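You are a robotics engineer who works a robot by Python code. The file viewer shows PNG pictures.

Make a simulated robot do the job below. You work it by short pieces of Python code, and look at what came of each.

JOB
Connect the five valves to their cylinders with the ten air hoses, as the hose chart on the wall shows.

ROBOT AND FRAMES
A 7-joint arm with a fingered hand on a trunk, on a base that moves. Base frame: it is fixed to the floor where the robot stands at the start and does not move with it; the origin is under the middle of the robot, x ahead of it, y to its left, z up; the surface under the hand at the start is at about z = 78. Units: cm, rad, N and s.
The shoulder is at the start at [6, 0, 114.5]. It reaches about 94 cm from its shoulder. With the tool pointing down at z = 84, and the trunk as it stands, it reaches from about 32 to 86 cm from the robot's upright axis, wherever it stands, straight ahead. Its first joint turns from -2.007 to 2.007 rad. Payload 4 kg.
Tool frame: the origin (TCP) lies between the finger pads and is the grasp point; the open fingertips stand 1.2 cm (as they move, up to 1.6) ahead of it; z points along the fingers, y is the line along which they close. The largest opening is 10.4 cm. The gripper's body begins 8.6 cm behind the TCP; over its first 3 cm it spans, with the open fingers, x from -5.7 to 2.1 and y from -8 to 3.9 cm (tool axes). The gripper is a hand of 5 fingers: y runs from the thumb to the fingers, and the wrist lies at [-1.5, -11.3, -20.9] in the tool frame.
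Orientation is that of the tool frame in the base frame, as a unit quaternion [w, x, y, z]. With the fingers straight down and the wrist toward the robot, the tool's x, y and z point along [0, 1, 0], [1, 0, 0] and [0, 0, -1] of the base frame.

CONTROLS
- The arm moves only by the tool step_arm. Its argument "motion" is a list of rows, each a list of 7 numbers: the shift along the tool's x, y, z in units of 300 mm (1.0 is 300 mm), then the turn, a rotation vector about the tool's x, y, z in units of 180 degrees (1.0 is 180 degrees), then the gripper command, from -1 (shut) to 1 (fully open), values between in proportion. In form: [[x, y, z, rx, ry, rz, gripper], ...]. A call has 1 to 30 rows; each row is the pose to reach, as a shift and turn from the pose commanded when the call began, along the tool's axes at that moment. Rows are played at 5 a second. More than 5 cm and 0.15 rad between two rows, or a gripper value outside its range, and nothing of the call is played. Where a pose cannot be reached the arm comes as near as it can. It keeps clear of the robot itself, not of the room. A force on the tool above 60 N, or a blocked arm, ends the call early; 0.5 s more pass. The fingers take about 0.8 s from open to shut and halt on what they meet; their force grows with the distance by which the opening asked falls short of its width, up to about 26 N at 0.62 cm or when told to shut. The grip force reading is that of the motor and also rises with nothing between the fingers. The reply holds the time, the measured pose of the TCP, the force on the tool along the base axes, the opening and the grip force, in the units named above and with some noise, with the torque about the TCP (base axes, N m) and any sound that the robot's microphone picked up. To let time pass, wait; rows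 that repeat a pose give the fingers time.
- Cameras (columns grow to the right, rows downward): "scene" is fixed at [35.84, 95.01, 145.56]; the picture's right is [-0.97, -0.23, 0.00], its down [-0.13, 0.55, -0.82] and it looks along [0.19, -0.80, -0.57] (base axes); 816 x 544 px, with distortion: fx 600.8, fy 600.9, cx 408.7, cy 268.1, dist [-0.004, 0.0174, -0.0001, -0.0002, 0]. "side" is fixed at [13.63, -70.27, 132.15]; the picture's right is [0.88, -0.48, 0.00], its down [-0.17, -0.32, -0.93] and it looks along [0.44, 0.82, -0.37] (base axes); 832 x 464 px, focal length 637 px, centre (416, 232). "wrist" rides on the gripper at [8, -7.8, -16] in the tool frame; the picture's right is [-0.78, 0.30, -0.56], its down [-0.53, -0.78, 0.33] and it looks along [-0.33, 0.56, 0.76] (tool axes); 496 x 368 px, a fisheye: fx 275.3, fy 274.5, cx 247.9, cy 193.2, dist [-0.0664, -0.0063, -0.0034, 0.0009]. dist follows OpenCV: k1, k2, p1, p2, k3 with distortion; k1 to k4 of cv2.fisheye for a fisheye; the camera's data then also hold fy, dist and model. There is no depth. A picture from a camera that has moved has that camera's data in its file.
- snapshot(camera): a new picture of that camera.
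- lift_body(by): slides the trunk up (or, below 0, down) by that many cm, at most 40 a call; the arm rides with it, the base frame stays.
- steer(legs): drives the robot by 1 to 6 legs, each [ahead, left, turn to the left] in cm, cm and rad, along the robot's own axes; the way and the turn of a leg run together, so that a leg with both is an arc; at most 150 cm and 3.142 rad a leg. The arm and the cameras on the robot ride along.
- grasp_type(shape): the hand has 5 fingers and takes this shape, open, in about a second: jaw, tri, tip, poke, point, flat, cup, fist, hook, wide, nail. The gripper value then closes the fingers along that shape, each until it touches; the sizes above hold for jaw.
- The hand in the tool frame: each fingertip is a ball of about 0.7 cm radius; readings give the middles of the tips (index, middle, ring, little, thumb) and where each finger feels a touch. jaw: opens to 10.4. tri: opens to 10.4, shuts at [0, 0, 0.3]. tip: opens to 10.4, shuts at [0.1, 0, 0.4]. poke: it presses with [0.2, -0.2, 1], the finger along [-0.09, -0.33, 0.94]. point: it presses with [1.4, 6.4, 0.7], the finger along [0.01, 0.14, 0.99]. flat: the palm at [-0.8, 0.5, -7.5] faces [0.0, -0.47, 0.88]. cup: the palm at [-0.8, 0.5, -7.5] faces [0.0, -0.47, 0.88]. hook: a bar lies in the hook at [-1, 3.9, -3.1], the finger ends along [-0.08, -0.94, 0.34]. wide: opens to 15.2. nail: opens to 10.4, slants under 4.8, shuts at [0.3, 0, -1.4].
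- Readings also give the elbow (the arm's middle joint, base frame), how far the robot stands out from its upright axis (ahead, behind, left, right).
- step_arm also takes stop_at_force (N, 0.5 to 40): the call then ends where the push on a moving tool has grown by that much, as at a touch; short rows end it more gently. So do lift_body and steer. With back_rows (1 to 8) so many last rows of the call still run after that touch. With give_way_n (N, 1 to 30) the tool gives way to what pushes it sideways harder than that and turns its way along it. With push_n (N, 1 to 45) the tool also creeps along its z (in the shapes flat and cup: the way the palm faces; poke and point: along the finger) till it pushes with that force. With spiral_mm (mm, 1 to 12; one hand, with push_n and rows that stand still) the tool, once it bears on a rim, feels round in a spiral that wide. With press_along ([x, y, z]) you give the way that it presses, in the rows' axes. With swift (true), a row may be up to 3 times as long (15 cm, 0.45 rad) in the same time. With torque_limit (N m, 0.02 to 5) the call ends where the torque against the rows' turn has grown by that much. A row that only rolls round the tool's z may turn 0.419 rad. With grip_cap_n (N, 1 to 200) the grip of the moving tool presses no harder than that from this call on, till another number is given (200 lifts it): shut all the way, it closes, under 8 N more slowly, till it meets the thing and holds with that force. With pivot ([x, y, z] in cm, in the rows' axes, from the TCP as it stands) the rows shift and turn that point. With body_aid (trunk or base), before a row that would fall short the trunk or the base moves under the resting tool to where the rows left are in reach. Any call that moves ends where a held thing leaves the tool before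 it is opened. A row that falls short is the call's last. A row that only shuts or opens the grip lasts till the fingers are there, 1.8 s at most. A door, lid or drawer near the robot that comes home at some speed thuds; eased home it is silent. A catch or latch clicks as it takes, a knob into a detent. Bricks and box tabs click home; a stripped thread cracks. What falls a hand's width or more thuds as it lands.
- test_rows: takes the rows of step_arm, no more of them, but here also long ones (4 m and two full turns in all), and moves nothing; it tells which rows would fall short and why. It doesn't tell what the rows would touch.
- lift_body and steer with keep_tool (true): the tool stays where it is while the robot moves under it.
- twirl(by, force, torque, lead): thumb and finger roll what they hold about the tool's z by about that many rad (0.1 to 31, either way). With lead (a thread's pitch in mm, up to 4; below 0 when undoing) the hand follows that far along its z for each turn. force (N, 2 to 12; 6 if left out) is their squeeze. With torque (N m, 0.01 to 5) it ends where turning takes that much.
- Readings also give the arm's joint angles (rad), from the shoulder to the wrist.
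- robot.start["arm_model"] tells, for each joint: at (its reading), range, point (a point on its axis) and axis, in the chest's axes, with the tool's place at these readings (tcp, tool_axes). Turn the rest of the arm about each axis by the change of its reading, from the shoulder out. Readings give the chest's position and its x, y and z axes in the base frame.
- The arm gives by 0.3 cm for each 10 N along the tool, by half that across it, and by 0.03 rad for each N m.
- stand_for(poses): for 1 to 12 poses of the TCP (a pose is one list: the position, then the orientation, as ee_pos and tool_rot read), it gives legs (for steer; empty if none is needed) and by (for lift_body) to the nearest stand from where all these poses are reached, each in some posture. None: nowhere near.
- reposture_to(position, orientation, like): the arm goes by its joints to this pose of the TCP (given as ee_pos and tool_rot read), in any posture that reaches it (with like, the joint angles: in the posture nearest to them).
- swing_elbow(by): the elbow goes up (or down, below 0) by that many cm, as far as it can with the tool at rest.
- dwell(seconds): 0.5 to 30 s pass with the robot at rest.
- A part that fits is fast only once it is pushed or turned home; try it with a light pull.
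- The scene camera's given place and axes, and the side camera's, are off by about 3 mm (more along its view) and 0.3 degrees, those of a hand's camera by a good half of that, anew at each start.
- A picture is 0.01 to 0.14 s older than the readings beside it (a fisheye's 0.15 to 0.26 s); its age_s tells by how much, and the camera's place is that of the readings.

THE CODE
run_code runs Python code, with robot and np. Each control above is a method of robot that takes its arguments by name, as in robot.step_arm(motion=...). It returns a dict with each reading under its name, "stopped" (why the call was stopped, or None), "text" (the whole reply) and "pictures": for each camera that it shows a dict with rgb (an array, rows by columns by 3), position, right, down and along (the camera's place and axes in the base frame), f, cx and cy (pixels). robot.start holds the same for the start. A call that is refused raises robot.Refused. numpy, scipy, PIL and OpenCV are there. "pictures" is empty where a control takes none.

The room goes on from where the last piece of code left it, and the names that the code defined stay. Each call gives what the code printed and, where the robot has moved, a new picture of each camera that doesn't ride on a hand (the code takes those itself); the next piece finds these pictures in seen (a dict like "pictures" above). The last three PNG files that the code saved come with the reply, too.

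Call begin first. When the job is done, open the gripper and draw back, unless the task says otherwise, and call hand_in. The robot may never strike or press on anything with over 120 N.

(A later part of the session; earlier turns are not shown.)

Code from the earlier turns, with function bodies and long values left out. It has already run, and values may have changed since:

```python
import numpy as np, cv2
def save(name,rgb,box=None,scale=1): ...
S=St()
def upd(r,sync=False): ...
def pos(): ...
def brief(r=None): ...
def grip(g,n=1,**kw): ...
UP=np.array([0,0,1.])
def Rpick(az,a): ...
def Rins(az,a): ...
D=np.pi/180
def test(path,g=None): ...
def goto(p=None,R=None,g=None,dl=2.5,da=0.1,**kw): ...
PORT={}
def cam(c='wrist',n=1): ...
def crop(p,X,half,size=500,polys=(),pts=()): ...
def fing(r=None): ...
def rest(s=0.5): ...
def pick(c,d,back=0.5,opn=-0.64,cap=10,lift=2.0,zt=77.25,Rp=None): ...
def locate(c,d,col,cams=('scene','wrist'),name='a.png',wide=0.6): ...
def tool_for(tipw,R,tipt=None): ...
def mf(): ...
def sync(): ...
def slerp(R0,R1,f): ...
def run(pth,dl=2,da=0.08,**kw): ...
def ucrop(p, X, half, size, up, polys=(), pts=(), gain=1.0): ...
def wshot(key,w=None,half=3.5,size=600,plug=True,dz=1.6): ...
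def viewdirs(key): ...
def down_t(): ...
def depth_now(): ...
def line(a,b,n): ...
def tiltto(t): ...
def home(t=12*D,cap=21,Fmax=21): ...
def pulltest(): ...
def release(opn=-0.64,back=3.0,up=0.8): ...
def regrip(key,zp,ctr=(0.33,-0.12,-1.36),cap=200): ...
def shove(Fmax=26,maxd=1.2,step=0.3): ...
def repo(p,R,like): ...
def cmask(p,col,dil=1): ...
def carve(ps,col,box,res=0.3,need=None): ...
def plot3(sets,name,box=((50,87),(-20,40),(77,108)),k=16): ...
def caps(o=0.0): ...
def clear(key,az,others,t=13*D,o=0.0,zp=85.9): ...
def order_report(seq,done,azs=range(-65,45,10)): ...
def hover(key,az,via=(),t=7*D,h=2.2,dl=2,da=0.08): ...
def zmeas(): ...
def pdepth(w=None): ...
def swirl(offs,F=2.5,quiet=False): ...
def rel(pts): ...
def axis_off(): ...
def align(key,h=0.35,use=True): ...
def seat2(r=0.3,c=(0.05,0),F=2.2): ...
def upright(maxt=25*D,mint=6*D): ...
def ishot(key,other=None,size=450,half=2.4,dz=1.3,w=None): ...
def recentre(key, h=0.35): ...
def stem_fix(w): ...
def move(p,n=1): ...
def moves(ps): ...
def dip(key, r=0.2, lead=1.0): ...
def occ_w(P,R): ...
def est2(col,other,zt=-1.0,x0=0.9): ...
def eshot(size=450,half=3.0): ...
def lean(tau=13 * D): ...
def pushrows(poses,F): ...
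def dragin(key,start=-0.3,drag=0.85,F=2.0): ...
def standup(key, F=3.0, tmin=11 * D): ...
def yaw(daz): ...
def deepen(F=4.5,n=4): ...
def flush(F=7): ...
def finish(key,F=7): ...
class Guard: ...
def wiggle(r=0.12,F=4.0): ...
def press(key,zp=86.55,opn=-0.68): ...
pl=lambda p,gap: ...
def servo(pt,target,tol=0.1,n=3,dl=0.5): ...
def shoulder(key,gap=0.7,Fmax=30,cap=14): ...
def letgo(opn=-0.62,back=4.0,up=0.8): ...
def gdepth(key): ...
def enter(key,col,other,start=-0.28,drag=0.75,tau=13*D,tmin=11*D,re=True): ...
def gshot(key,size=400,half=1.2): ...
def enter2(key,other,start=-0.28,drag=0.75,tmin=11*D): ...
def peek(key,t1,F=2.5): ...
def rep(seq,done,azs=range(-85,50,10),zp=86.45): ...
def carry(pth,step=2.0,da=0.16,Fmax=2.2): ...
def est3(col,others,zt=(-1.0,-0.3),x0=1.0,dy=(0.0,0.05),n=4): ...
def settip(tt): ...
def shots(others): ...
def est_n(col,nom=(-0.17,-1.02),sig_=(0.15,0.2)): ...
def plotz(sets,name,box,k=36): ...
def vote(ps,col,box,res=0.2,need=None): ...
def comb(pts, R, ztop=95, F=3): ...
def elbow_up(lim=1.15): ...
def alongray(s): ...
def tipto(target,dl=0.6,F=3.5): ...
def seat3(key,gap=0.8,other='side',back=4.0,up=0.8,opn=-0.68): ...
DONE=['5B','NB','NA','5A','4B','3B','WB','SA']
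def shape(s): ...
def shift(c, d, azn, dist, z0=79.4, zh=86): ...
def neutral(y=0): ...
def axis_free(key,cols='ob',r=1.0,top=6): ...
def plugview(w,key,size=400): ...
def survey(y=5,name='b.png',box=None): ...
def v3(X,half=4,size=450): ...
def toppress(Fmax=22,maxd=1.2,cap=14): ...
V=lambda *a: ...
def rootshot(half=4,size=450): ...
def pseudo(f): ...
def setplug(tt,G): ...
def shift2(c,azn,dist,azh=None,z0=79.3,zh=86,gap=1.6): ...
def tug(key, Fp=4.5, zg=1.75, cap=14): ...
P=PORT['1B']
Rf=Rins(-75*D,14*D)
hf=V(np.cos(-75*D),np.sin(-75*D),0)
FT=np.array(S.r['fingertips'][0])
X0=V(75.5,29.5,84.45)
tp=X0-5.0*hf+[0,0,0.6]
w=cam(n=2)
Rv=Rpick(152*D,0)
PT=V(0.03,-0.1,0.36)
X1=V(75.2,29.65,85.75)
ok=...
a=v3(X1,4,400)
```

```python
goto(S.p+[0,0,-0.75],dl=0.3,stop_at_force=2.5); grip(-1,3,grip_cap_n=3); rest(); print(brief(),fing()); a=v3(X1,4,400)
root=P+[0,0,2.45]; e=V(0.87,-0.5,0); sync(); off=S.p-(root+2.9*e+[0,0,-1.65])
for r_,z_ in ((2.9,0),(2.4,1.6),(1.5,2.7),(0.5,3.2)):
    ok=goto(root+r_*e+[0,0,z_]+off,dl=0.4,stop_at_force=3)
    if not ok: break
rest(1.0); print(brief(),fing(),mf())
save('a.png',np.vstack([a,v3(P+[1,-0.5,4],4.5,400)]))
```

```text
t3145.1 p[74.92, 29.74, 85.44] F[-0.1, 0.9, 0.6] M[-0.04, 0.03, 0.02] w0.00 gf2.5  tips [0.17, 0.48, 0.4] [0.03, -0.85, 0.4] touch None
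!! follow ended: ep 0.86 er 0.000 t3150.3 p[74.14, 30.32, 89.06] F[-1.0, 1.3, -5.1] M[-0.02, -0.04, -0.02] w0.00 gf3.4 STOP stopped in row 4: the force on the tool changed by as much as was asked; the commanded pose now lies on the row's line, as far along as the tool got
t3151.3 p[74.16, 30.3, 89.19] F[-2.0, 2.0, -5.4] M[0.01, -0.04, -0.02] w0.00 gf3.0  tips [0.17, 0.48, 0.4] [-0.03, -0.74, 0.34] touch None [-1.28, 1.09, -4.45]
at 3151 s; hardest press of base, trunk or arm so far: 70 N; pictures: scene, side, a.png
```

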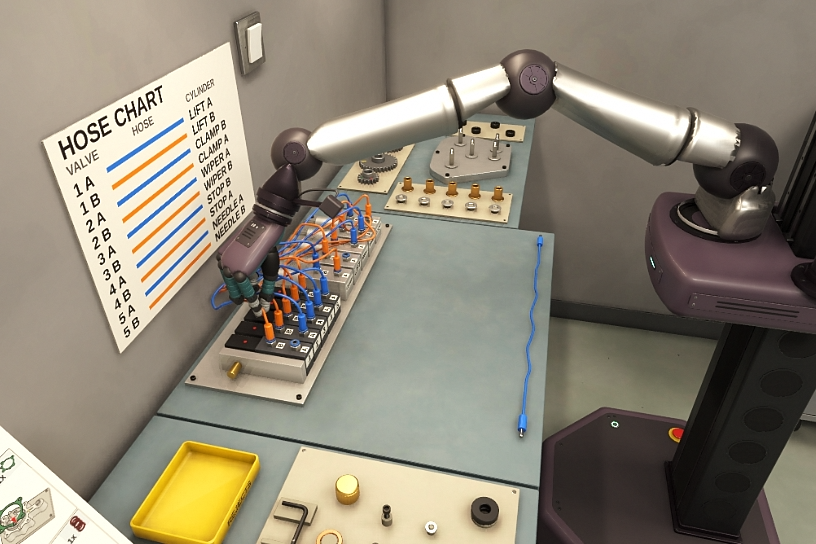

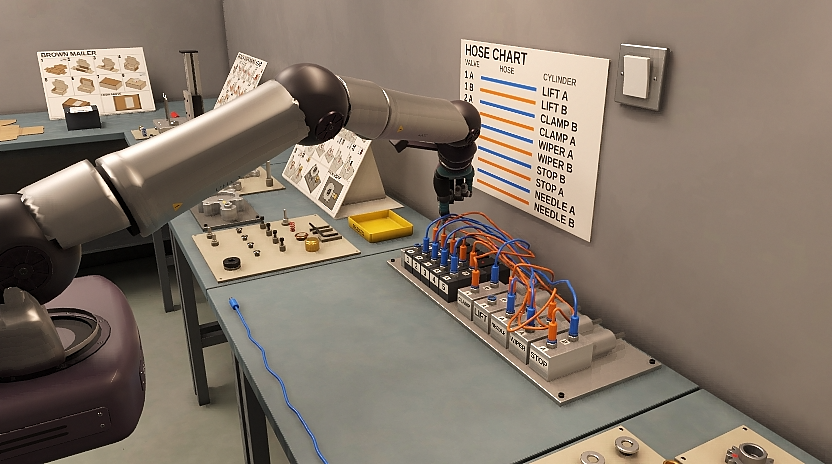

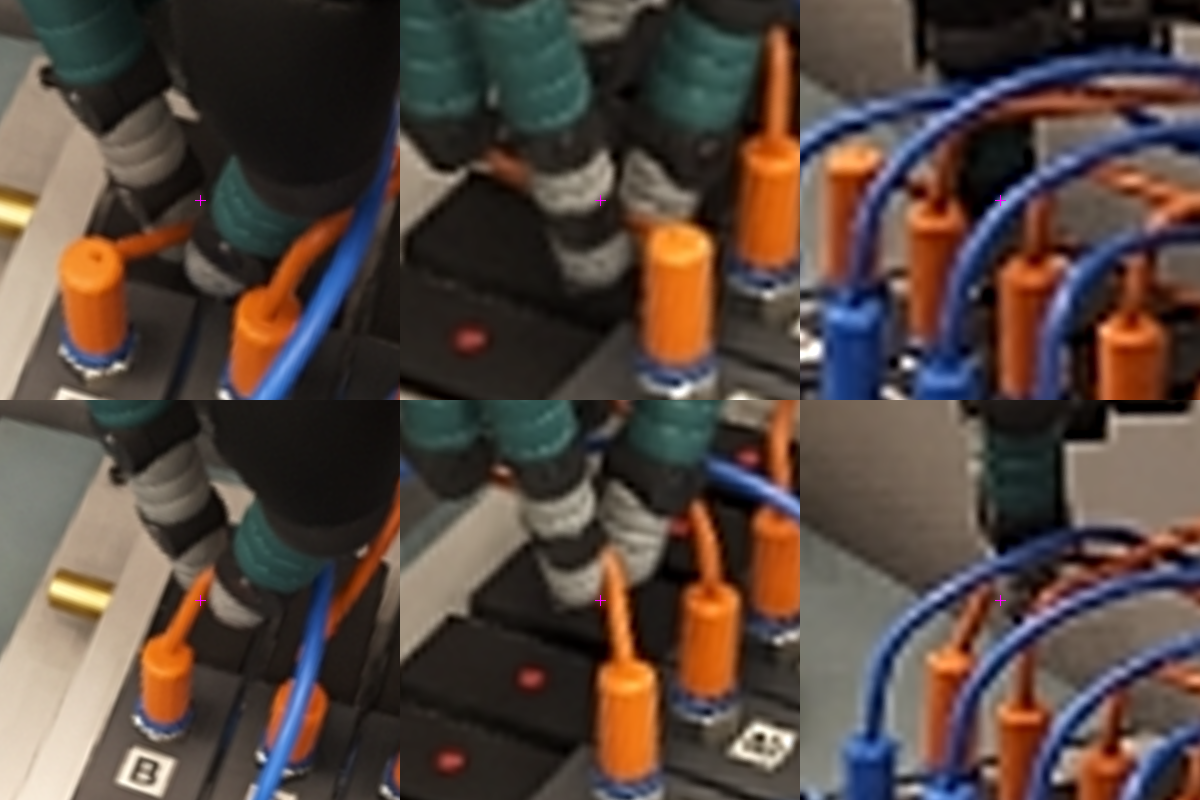

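```python
sync(); p0=S.p.copy()
for dr,dz in ((0.2,-0.25),(0.6,-0.15),(1.0,-0.1),(1.35,-0.1)):
    move(p0-dr*e+[0,0,dz]); rest(); print(pos(),mf())
    if np.linalg.norm(mf())>5.5: break
a=v3(P+[1,-0.5,4],4.5,400)
grip(-0.72,3); rest(1.0); print(brief(),mf())
save('a.png',np.vstack([a,v3(P+[1,-0.5,4],4.5,400)]))
```

```text
[73.85 30.23 89.07] [-0.76, 0.47, -1.73]
[73.59 30.58 89.1 ] [-0.05, -0.21, -1.5]
[73.38 30.66 89.25] [0.58, -0.59, -3.02]
[73.05 31.17 89.15] [0.87, -0.43, -1.55]
t3159.3 p[73.02, 31.03, 89.02] F[0.2, 0.2, -0.4] M[0.01, 0.02, -0.03] w1.34 gf0.1  [-0.04, -0.02, -0.02]
at 3159 s; hardest press of base, trunk or arm so far: 70 N; pictures: scene, side, a.png
```

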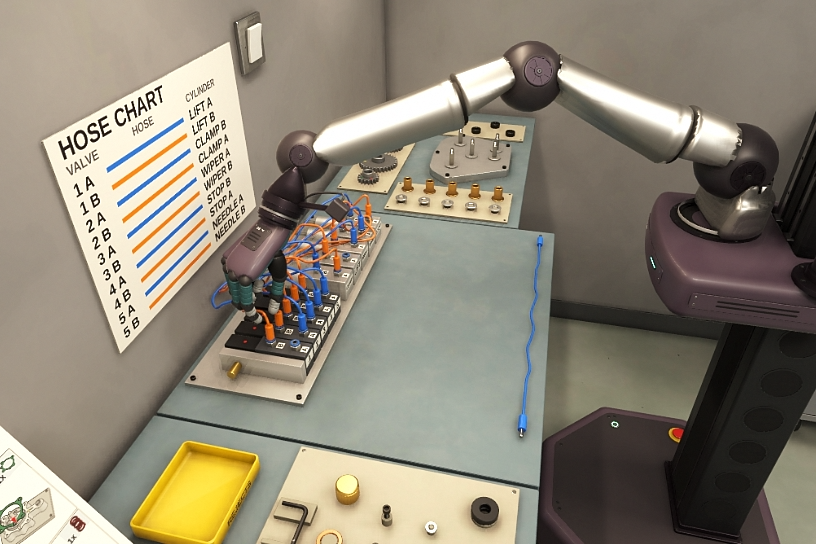

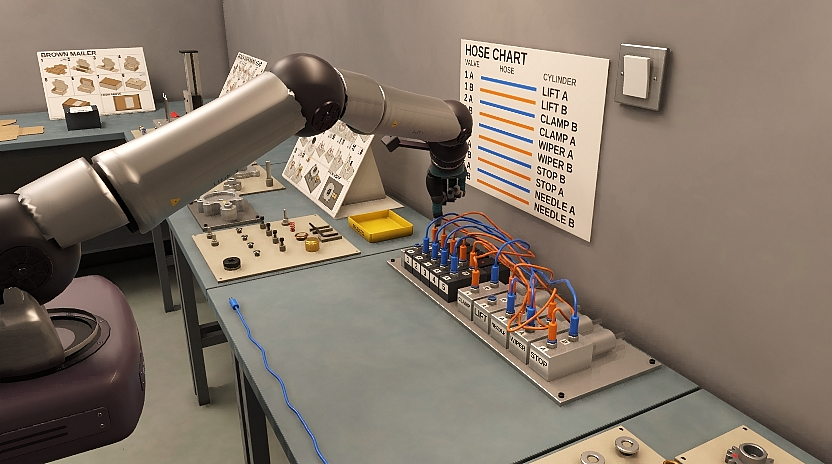

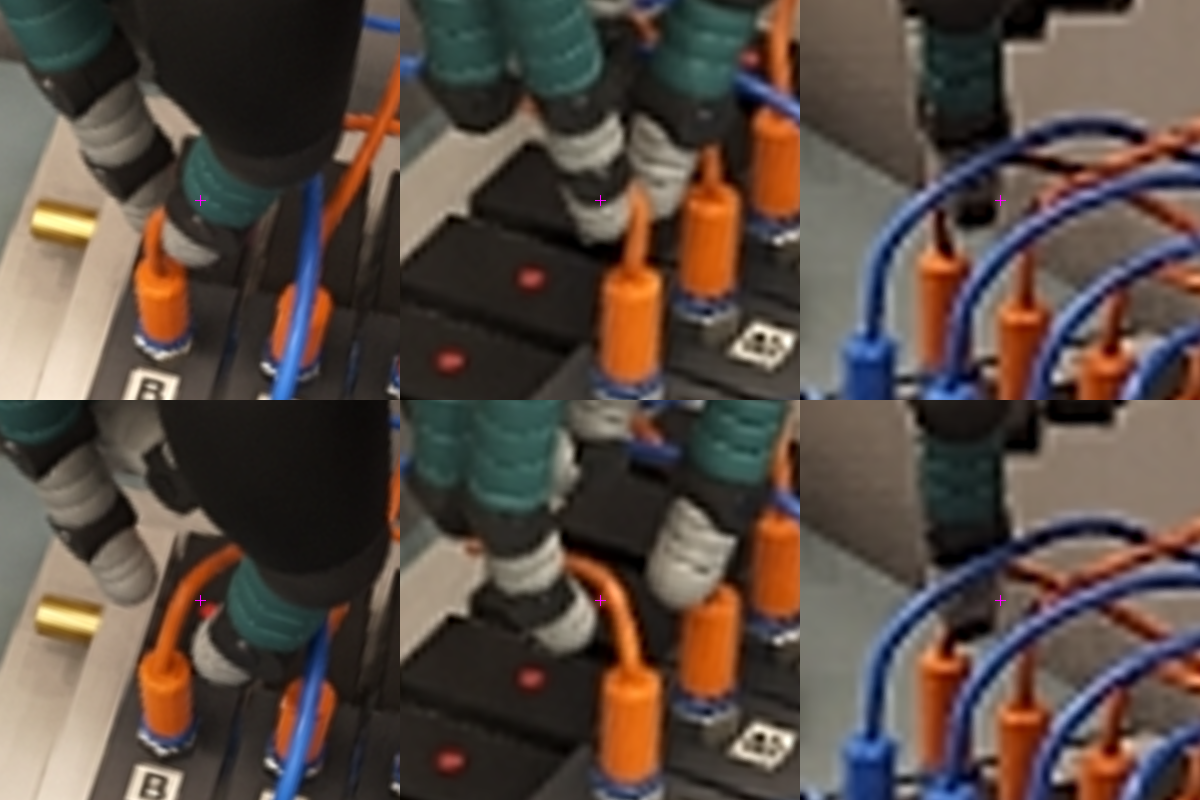

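```python
sync(); goto(S.p+[0,0.3,2.5],dl=0.6,stop_at_force=3); goto(S.p+[-1.5,2.5,8],dl=1.0,stop_at_force=3); rest(); a=v3(P+[2,-2,3],8,450); print(brief())
run([(V(58,26,106),Rpick(110*D,0))]); neutral(-8)
run([(V(42,-13,93),Rpick(30*D,0))]); elbow_up(); rest()
c,d=locate(V(33.2,-16.3,78.5),V(0,-1,0),'b',cams=('scene','wrist'),name='b.png'); save('a.png',a); print(S.r['joint angles'])
```

```text
t3166.0 p[71.47, 33.67, 99.69] F[0.4, -0.5, 0.3] M[-0.01, 0.0, -0.01] w1.34 gf0.1 
reposture t3172.0 p[52.98, -7.97, 106.98] F[0.0, 0.2, -0.3] M[0.06, 0.0, 0.01] w1.34 gf0.1  [0.389, 0.134, 0.138, 1.841, 0.26, 0.555, -0.435] [10.21, -1.76, 141.44]
elbow [13.35, 0.64, 141.31] [-0.117, 0.215, -0.276, 2.257, -1.082, 0.497, 1.836]
plug [ 33.14 -16.28  78.55] [-0.01 -1.   -0.  ] az -90 q 0.12
[-0.117, 0.215, -0.276, 2.255, -1.08, 0.499, 1.834]
at 3176 s; hardest press of base, trunk or arm so far: 70 N; pictures: scene, side, b.png, a.png
```

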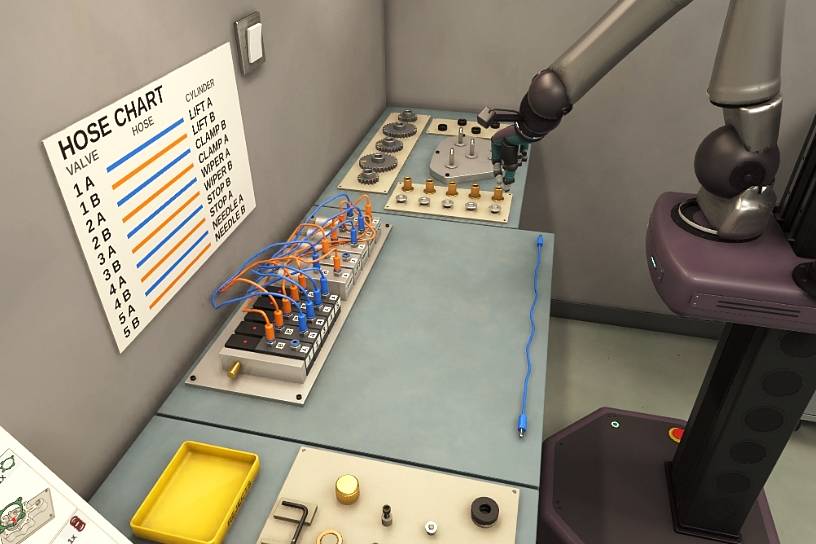

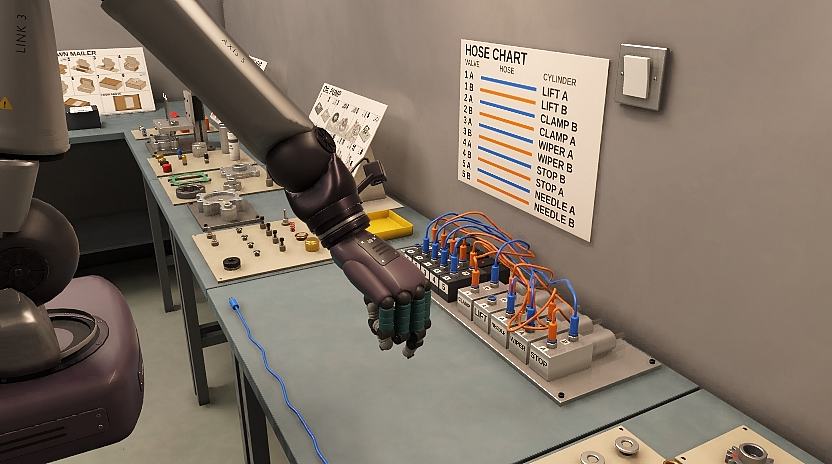

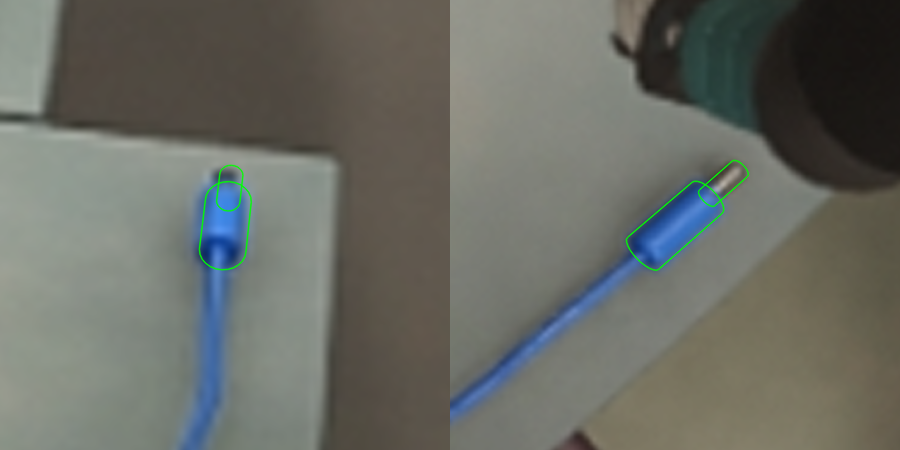

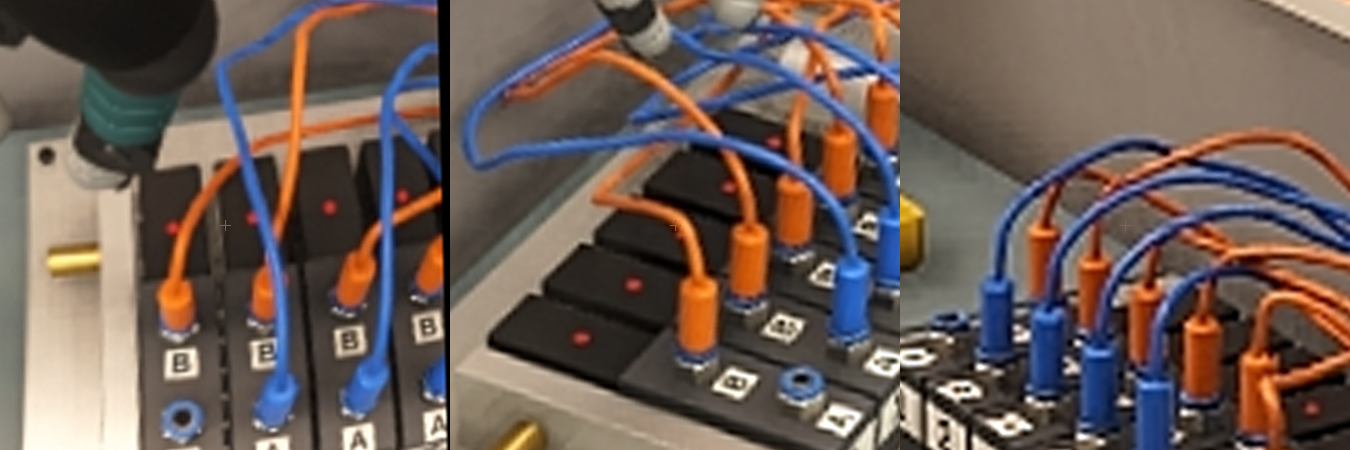

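```python
for zp in (86.45,86.7):
    print(zp,[(a,round(float(min(clear('LA',a*D,DONE,zp=zp),9)),2),round(float(clear('LA',a*D,DONE,o=0.4,zp=zp+0.1)),2)) for a in range(-12,8,2)])
shape('nail'); R3=Rpick(-90*D,0)
ok=run([(V(37,-15,91),Rpick(-30*D,0)),(V(35,-16,88),Rpick(-70*D,0)),(np.r_[c[:2],85],R3)]); elbow_up()
c,d=locate(c,d,'b',cams=('scene','wrist'),wide=0.8)
Rt=Rins(-3*D,16*D); pt=tool_for(PORT['LA']+[0,0,2.5],Rt)
post=[(V(36,-14,88),R3),(V(45,-9,95),slerp(R3,Rt,0.4)),(V(56,-3,98),slerp(R3,Rt,0.8)),(V(64,1,99),Rt),(V(69,5.5,97),Rt)]
print(test(post+[(pt,Rt),(pt-[0,0,3.5],Rins(-3*D,10*D))])['text'][:100])
```

```text
86.45 [(-12, -0.06, -0.3), (-10, 0.07, -0.19), (-8, 0.18, -0.08), (-6, 0.3, 0.03), (-4, 0.41, 0.13), (-2, 0.51, 0.2), (0, 0.48, 0.14), (2, 0.4, 0.09), (4, 0.33, 0.01), (6, 0.26, -0.06)]
86.7 [(-12, 0.02, -0.17), (-10, 0.12, -0.08), (-8, 0.23, 0.0), (-6, 0.34, 0.1), (-4, 0.44, 0.18), (-2, 0.54, 0.26), (0, 0.52, 0.2), (2, 0.45, 0.15), (4, 0.38, 0.1), (6, 0.32, 0.03)]
elbow [28.19, -1.95, 134.15] [0.087, 0.689, -0.356, 1.881, -0.037, 1.199, 2.728]
plug [ 33.19 -16.37  78.52] [-0.01 -1.    0.  ] az -90 q 0.10
every row is in reach
fingertips at the last pose, as now bent (base frame): [[69.4, 7.5, 86.2], [66
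at 3185 s; hardest press of base, trunk or arm so far: 70 N; pictures: scene, side, a.png
```

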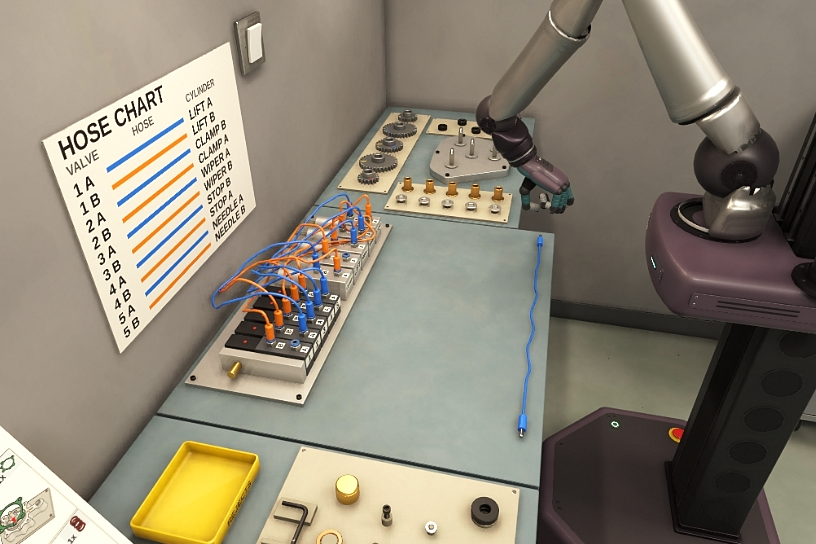

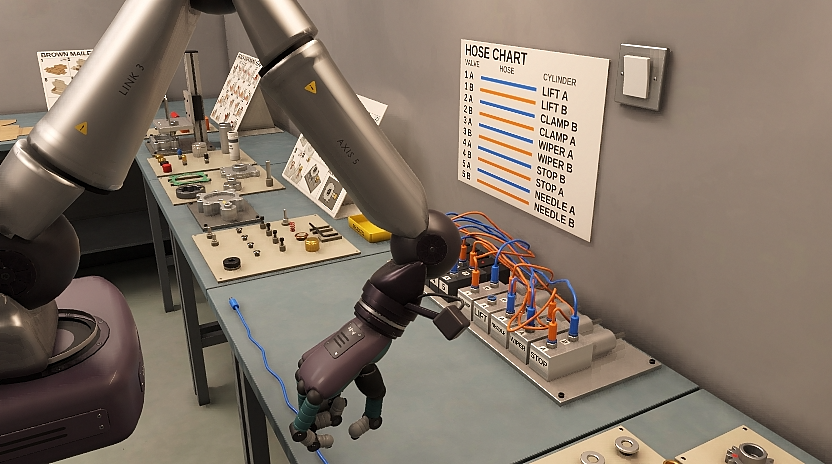

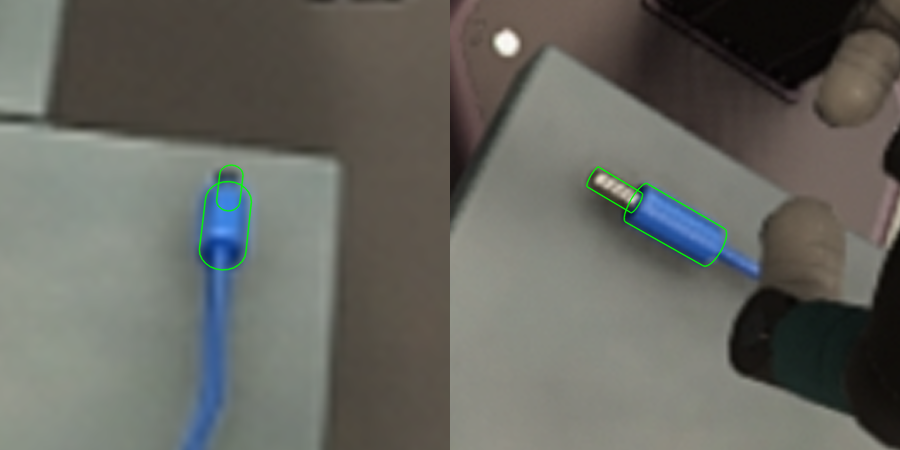

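```python
Rt=Rins(-2*D,16*D); post=[(V(36,-14,88),R3),(V(45,-9,95),slerp(R3,Rt,0.4)),(V(56,-3,98),slerp(R3,Rt,0.8)),(V(64,1,99),Rt),(V(69,5.5,97),Rt)]
ok=pick(c,d,back=0.7,opn=-0.66); print(ok,S.r['joint angles'])
if ok and S.r['gripper_force']>8:
    ok=run(post,dl=1.5); rest(); elbow_up(); print(ok,brief(),mf(),fing(),S.r['joint angles'])
    est_n('b'); save('a.png',shots(['scene','side']))
    save('b.png',np.hstack([crop(cam('scene',2),[58,12,86],22,550),wshot('LA',S.w,half=8,size=550,dz=3)]))
```

```text
!! follow ended: ep 0.43 er 0.003 t3190.3 p[33.2, -15.46, 77.31] F[-0.4, -0.8, 0.9] M[-0.02, -0.02, 0.01] w1.78 gf0.0 STOP stopped in row 8: the force on the tool changed by as much as was asked; the commanded pose now lies on the row's line, as far along as the tool got
down t3190.3 p[33.2, -15.46, 77.31] F[-0.4, -0.8, 0.9] M[-0.02, -0.02, 0.01] w1.78 gf0.0 STOP stopped in row 8: the force on the tool changed by as much as was asked; the commanded pose now lies on the row's line, as far along as the tool got tips [0.27, 1.67, -1.4] [0.3, -1.7, -1.5] touch [[0.7, 1.2, -0.69], None, None, None, None]
shut t3191.9 p[33.2, -15.47, 77.32] F[0.1, -0.5, 1.2] M[0.0, 0.0, -0.01] w0.68 gf5.0  tips [0.44, 0.88, -1.36] [0.31, -1.31, -1.5] touch [[0.29, 0.36, -1.28], None, None, None, [0.28, -0.69, -1.3]]
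up t3194.0 p[33.27, -15.17, 79.41] F[-0.6, 0.3, -0.1] M[-0.01, 0.04, 0.02] w0.54 gf9.4  tips [0.48, 0.94, -1.3] [0.27, -1.2, -1.46] touch [[0.44, 0.46, -1.19], None, None, None, [0.26, -0.66, -1.31]]
True [0.089, 0.822, -0.316, 1.878, 0.01, 1.079, 2.759]
elbow [28.34, -4.99, 132.93] [0.211, 0.724, 0.119, 1.817, 2.157, 0.894, 2.194]
True t3203.6 p[68.88, 5.59, 97.08] F[0.0, -0.9, -0.3] M[-0.01, -0.01, 0.03] w0.51 gf10.1  [-0.35, 0.01, -0.08] tips [0.35, 0.76, -1.36] [0.26, -1.22, -1.52] touch [[0.36, 0.39, -1.32], None, None, None, [0.33, -0.59, -1.37]] [0.211, 0.724, 0.119, 1.817, 2.157, 0.894, 2.194]
tip_t [ 3.61 -0.22 -1.01] d_t [ 1.   -0.01  0.  ] q 0.16
stem fix 0.05 (score 144) tip_t [ 3.61 -0.27 -0.99]
est_n tip [ 3.6  -0.25 -0.95] miss 0.11
at 3204 s; hardest press of base, trunk or arm so far: 70 N; pictures: scene, side, a.png, b.png
```

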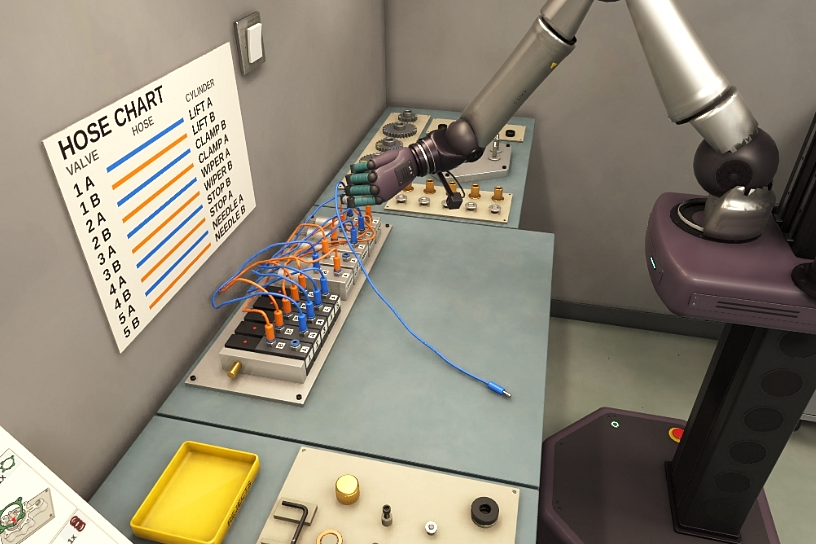

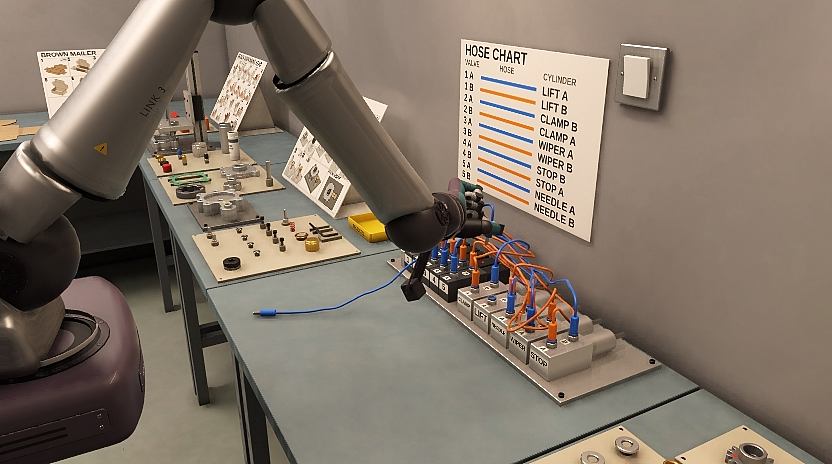

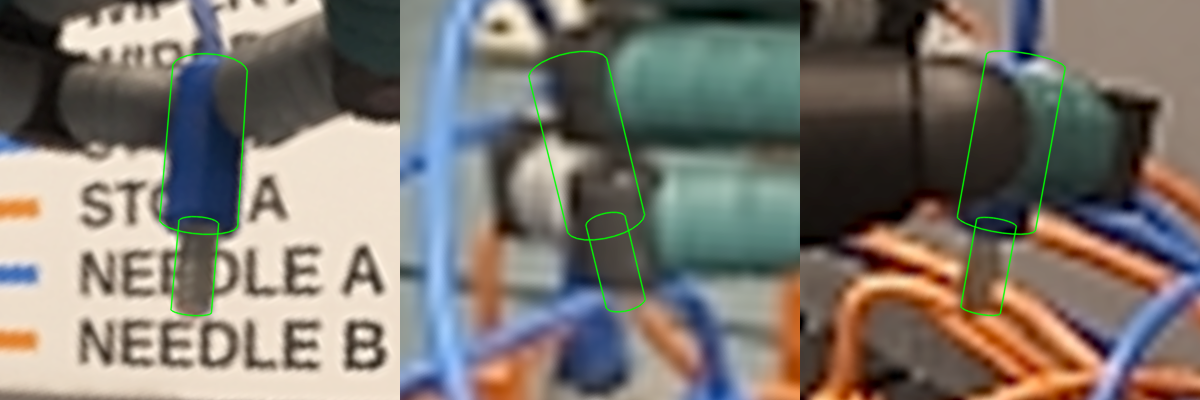

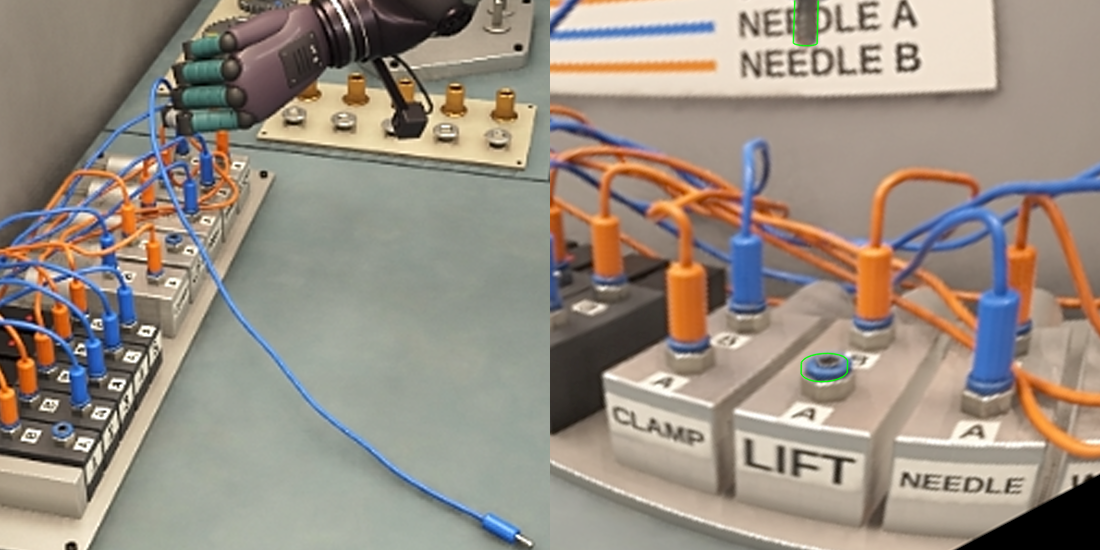

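```python
P=PORT['LA']; lean(13*D); tipto(P+[-1.2,0,6],dl=1.0); tipto(P+[-0.5,0,1.2],dl=0.5); elbow_up(1.3)
est_n('b'); save('a.png',shots(['scene','side'])); save('b.png',np.hstack([crop(cam('scene',2),[68,8,86],10,500),wshot('LA',S.w,half=6.5,size=600,dz=2)[:500]])); print(S.r['joint angles'],fing(),np.degrees(np.arctan2(S.R[1,2],S.R[0,2])))
```

```text
t 16.0 lean [-0.22  0.01 -0.97] camera low at home 80.2
tip at [67.43  5.6  90.06] [0.19, -0.32, -0.02] 0.51
tip at [68.52  5.83 85.36] [-0.17, -0.11, -0.59] 0.53
elbow [34.12, -5.68, 126.75] [0.201, 0.963, 0.115, 1.723, 2.239, 0.984, 2.061]
tip_t [ 3.69 -0.41 -1.02] d_t [ 1.   -0.05  0.02] q 0.12
stem fix 0.03 (score 144) tip_t [ 3.68 -0.44 -1.  ]
est_n tip [ 3.64 -0.37 -0.85] miss 0.26
[0.201, 0.963, 0.115, 1.723, 2.239, 0.984, 2.061] tips [0.54, 0.77, -1.41] [0.28, -1.16, -1.44] touch [[0.3, 0.43, -1.05], None, None, None, [0.38, -0.74, -1.32]] -1.9162660158170417
at 3212 s; hardest press of base, trunk or arm so far: 70 N; pictures: scene, side, a.png, b.png
```

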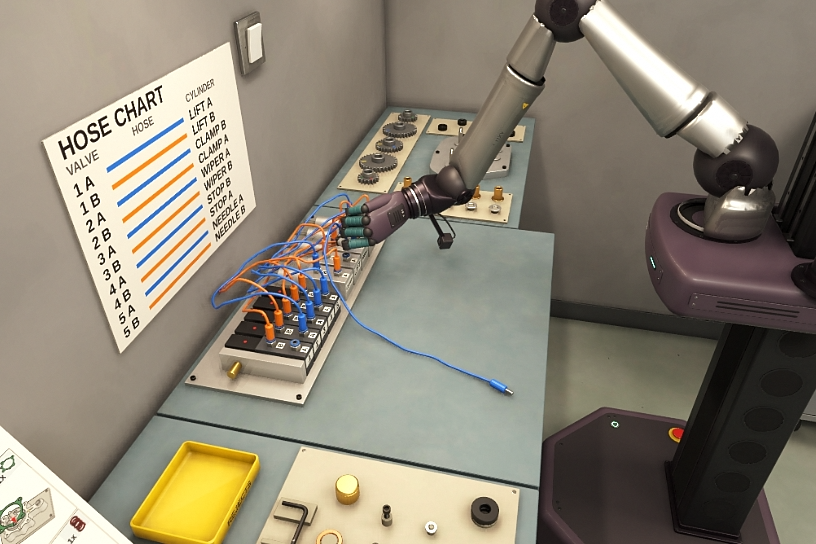

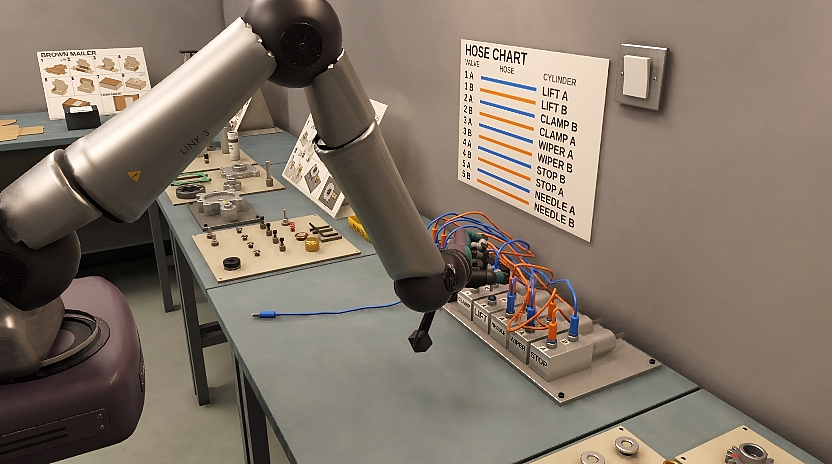

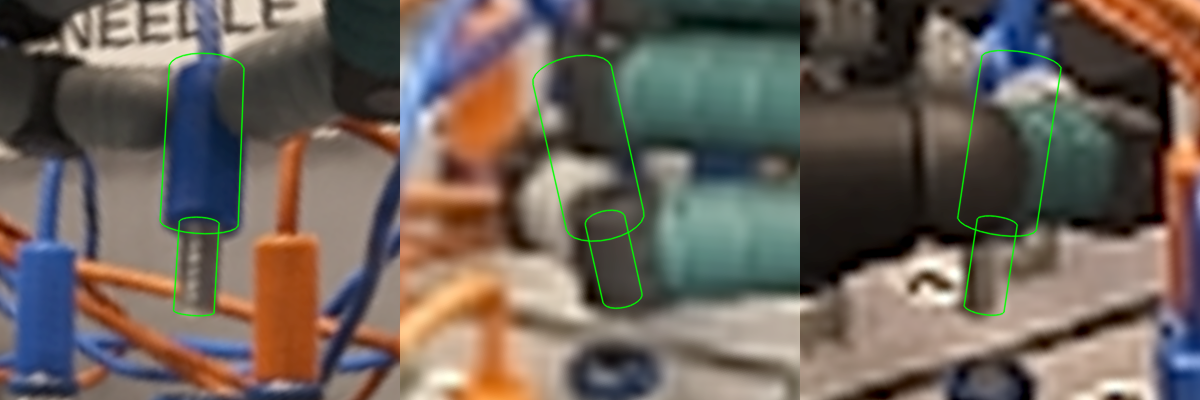

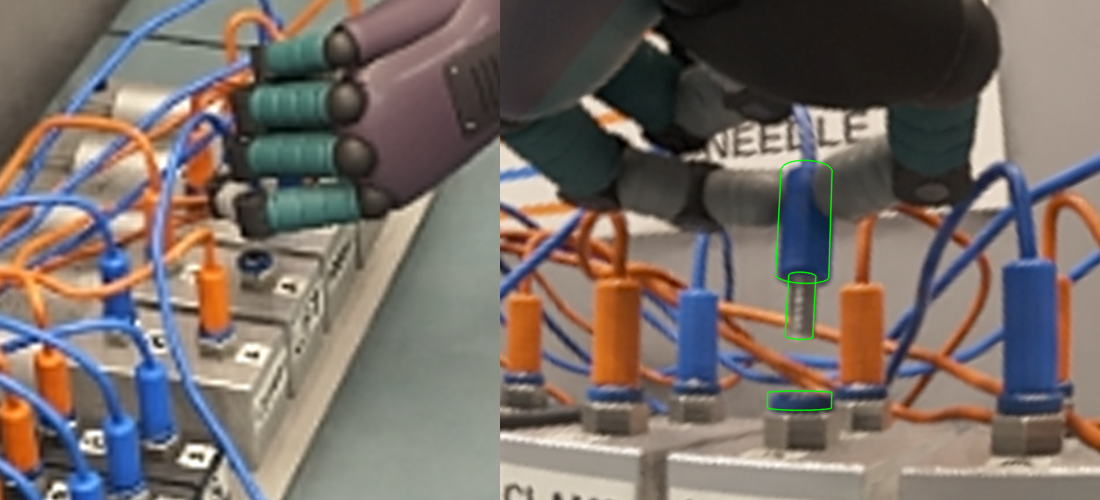

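```python
lean(13*D); est_n('b'); b=shots(['side']); dp=enter2('LA','side',start=-0.28,drag=0.66,tmin=13*D); print(brief()); save('b.png',b)
```

```text
t 17.8 lean [-0.23  0.01 -0.97] camera low at home 80.5
tip_t [ 3.69 -0.39 -1.02] d_t [ 1.   -0.04  0.02] q 0.12
stem fix 0.04 (score 144) tip_t [ 3.68 -0.44 -0.99]
est_n tip [ 3.64 -0.36 -0.85] miss 0.26
dragged: depth 0.08 [-0.36, -0.41, 1.99]
stood up by [-1.17  0.11] depth 0.44 [0.87, 0.0, 2.26]
off axis [-0.06  0.11]
wiggled [0.16, -0.31, 2.61] z 86.91
depth 0.57 tips [0.39, 0.83, -1.38] [0.3, -1.21, -1.53] touch [[0.26, 0.4, -1.2], None, None, None, [0.26, -0.71, -1.33]] [0.218, 1.04, 0.127, 1.712, 2.272, 1.079, 1.984]
t3230.5 p[69.94, 5.86, 86.91] F[0.0, 0.0, 1.9] M[-0.01, -0.01, -0.01] w0.54 gf9.8
at 3231 s; hardest press of base, trunk or arm so far: 70 N; pictures: scene, side, a.png, b.png
```

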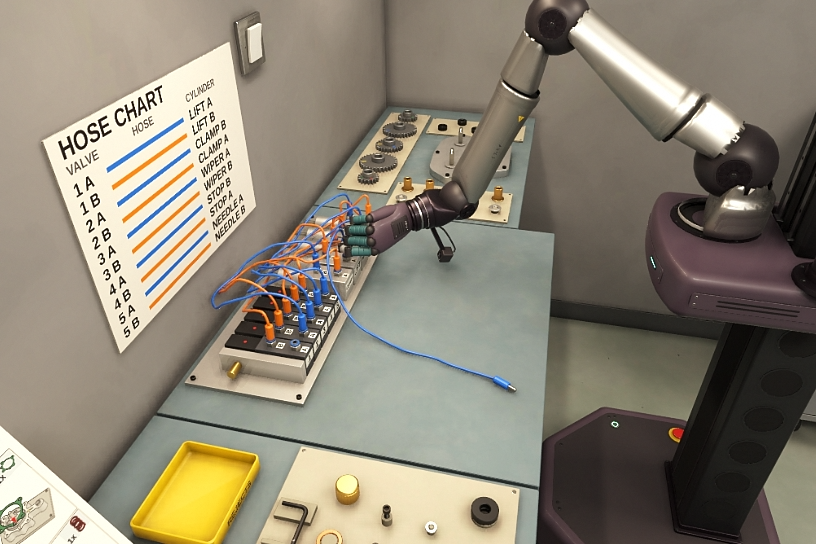

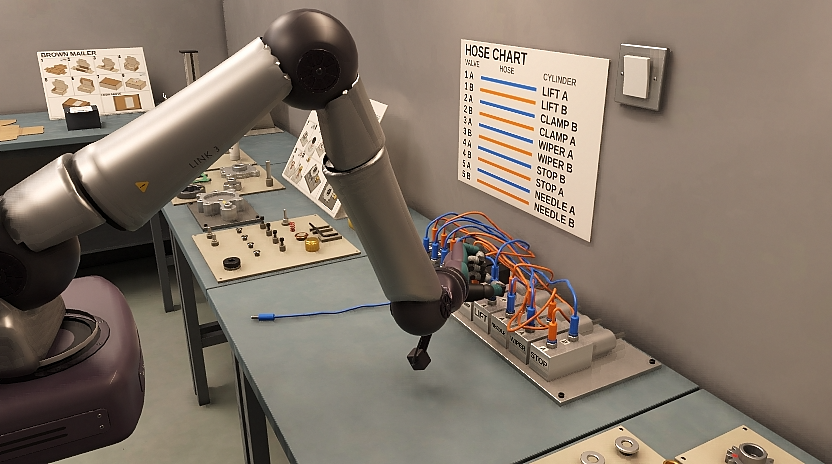

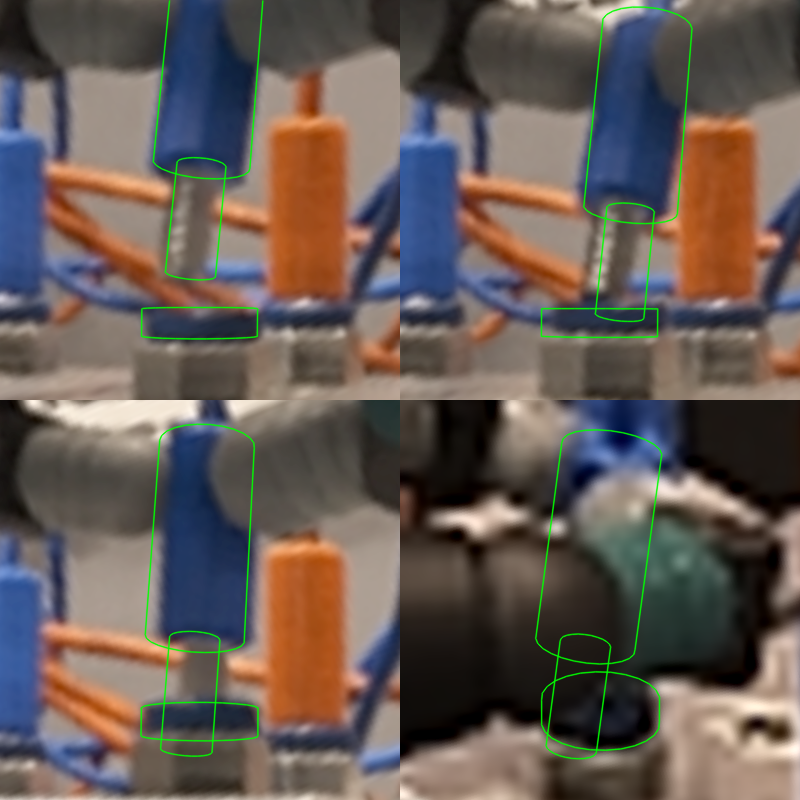

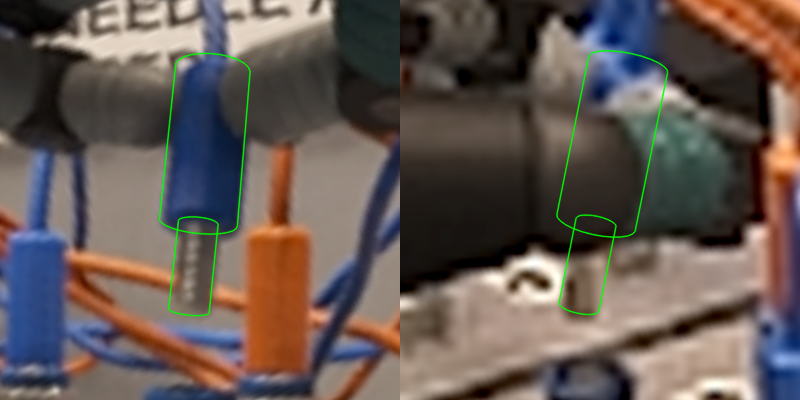

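```python
sn=seat3('LA',gap=0.73,other='side',back=4.0,up=1.0,opn=-0.69)
if sn:
    w=cam(n=4); save('b.png',np.hstack([plugview(w,k) for k in ('CA','CB','LA','LB','NA')]))
```

```text
left [0.01 0.07 0.16]
t3240.1 p[70.15, 5.84, 88.23] F[-1.1, -0.4, 0.2] M[0.0, 0.01, 0.02] w0.00 gf7.6  [-0.09, -0.09, 0.67] tips [0.38, 0.38, -1.35] [0.31, -1.05, -1.3] touch None
 push -0.03 [0.15, 0.15, 4.25] [] w 0.0
 push 0.09 [-0.82, -0.61, 7.41] [] w 0.0
 push 0.08 [-0.55, -0.45, 12.34] [] w 0.0
 push 0.34 [-1.19, -1.03, 15.87] [] w 0.0
 push 0.37 [-0.34, -1.01, 20.16] [] w 0.0
 push 0.28 [-0.51, -0.47, 23.4] [] w 0.0
 push 0.27 [-0.43, 0.14, 27.37] [] w 0.0
 push 0.38 [-0.9, -0.11, 31.98] [] w 0.0
tips [0.38, 0.38, -1.35] [0.18, -0.74, -1.51] touch [[0.78, 0.13, -1.19], None, None, None, [0.73, -0.47, -1.17]]
no snap
at 3248 s; hardest press of base, trunk or arm so far: 70 N; pictures: scene, side, a.png
```

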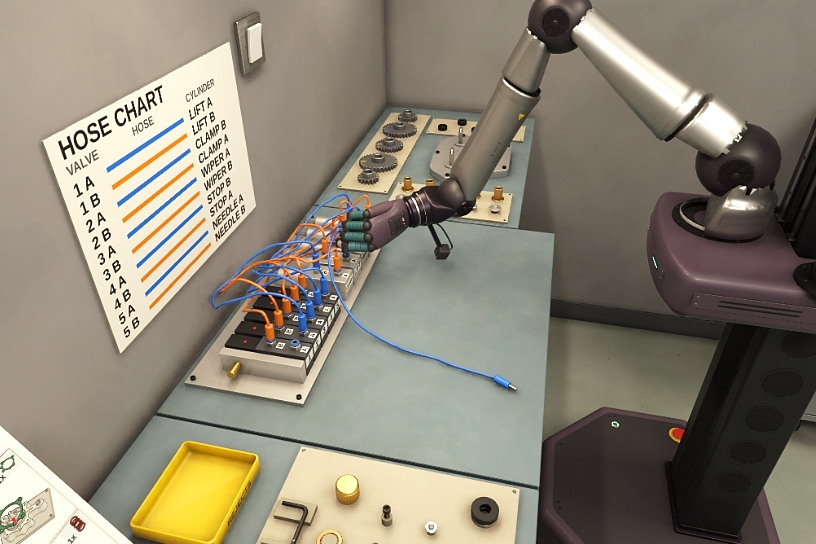

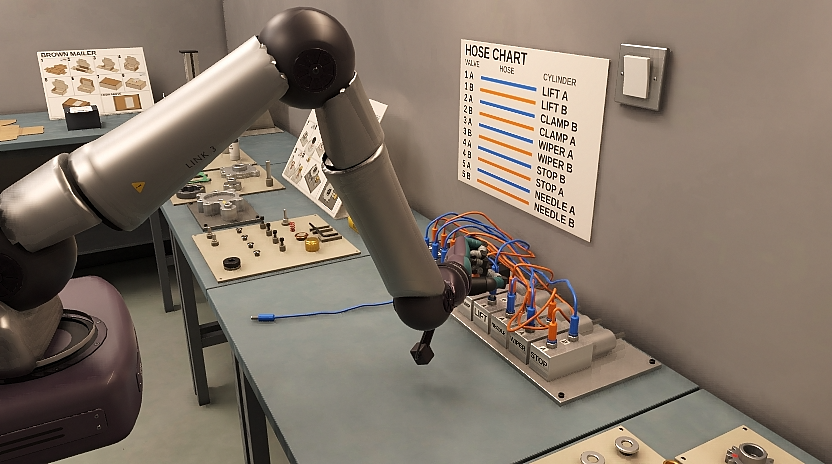

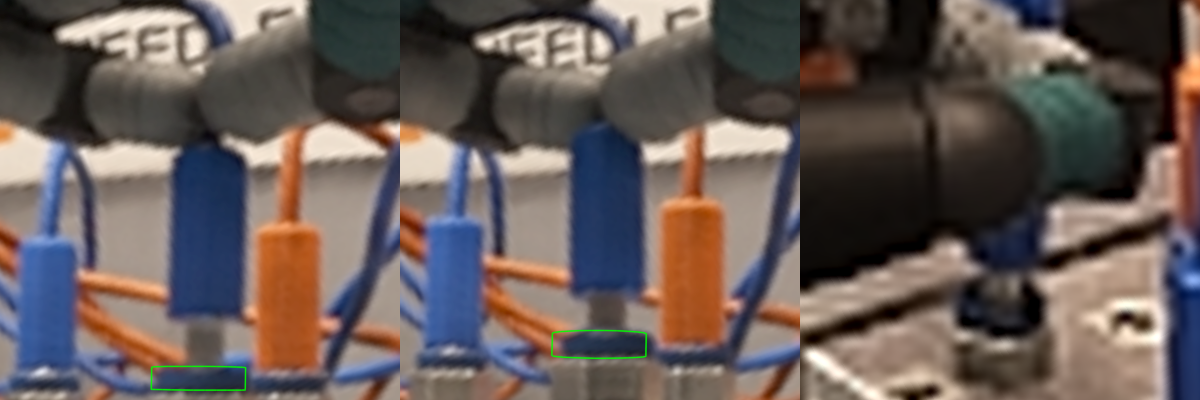

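```python
rest(); F=np.array(mf()); M=np.array(S.r['moment']); print(F,M,pos()); print('line of action rel. port', pos()[:2]+np.array([-M[1],M[0]])/F[2]*100-P[:2])
w=cam(n=3); a=np.hstack([wshot('LA',w,plug=False,half=6.5,size=500,dz=2.5),crop(cam('side',3),P+[0,0,2],4,500),crop(cam('scene',3),P+[0,0,2],7,500)])
for i in range(12):
    move(S.p+[0,0,0.3 if mf()[2]>8 else 0.15]); rest()
    if mf()[2]<3: break
print(brief(),mf(),fing())
w=cam(n=3); b=np.hstack([wshot('LA',w,plug=False,half=2.5,size=500,dz=1.5),crop(cam('side',3),P+[0,0,2],4,500),crop(cam('scene',3),P+[0,0,2],7,500)]); save('a.png',np.vstack([a,b]))
```

```text
[-1.31 -0.58 31.06] [ 0.06  0.39 -0.02] [70.29  5.99 87.79]
line of action rel. port [0.33 0.47]
t3254.0 p[70.28, 5.74, 87.58] F[-1.9, -0.4, 0.1] M[0.02, 0.05, 0.03] w0.00 gf13.5  [-1.95, -0.13, 1.25] tips [0.44, 0.4, -1.37] [0.26, -0.88, -1.55] touch None
at 3254 s; hardest press of base, trunk or arm so far: 70 N; pictures: scene, side, a.png
```

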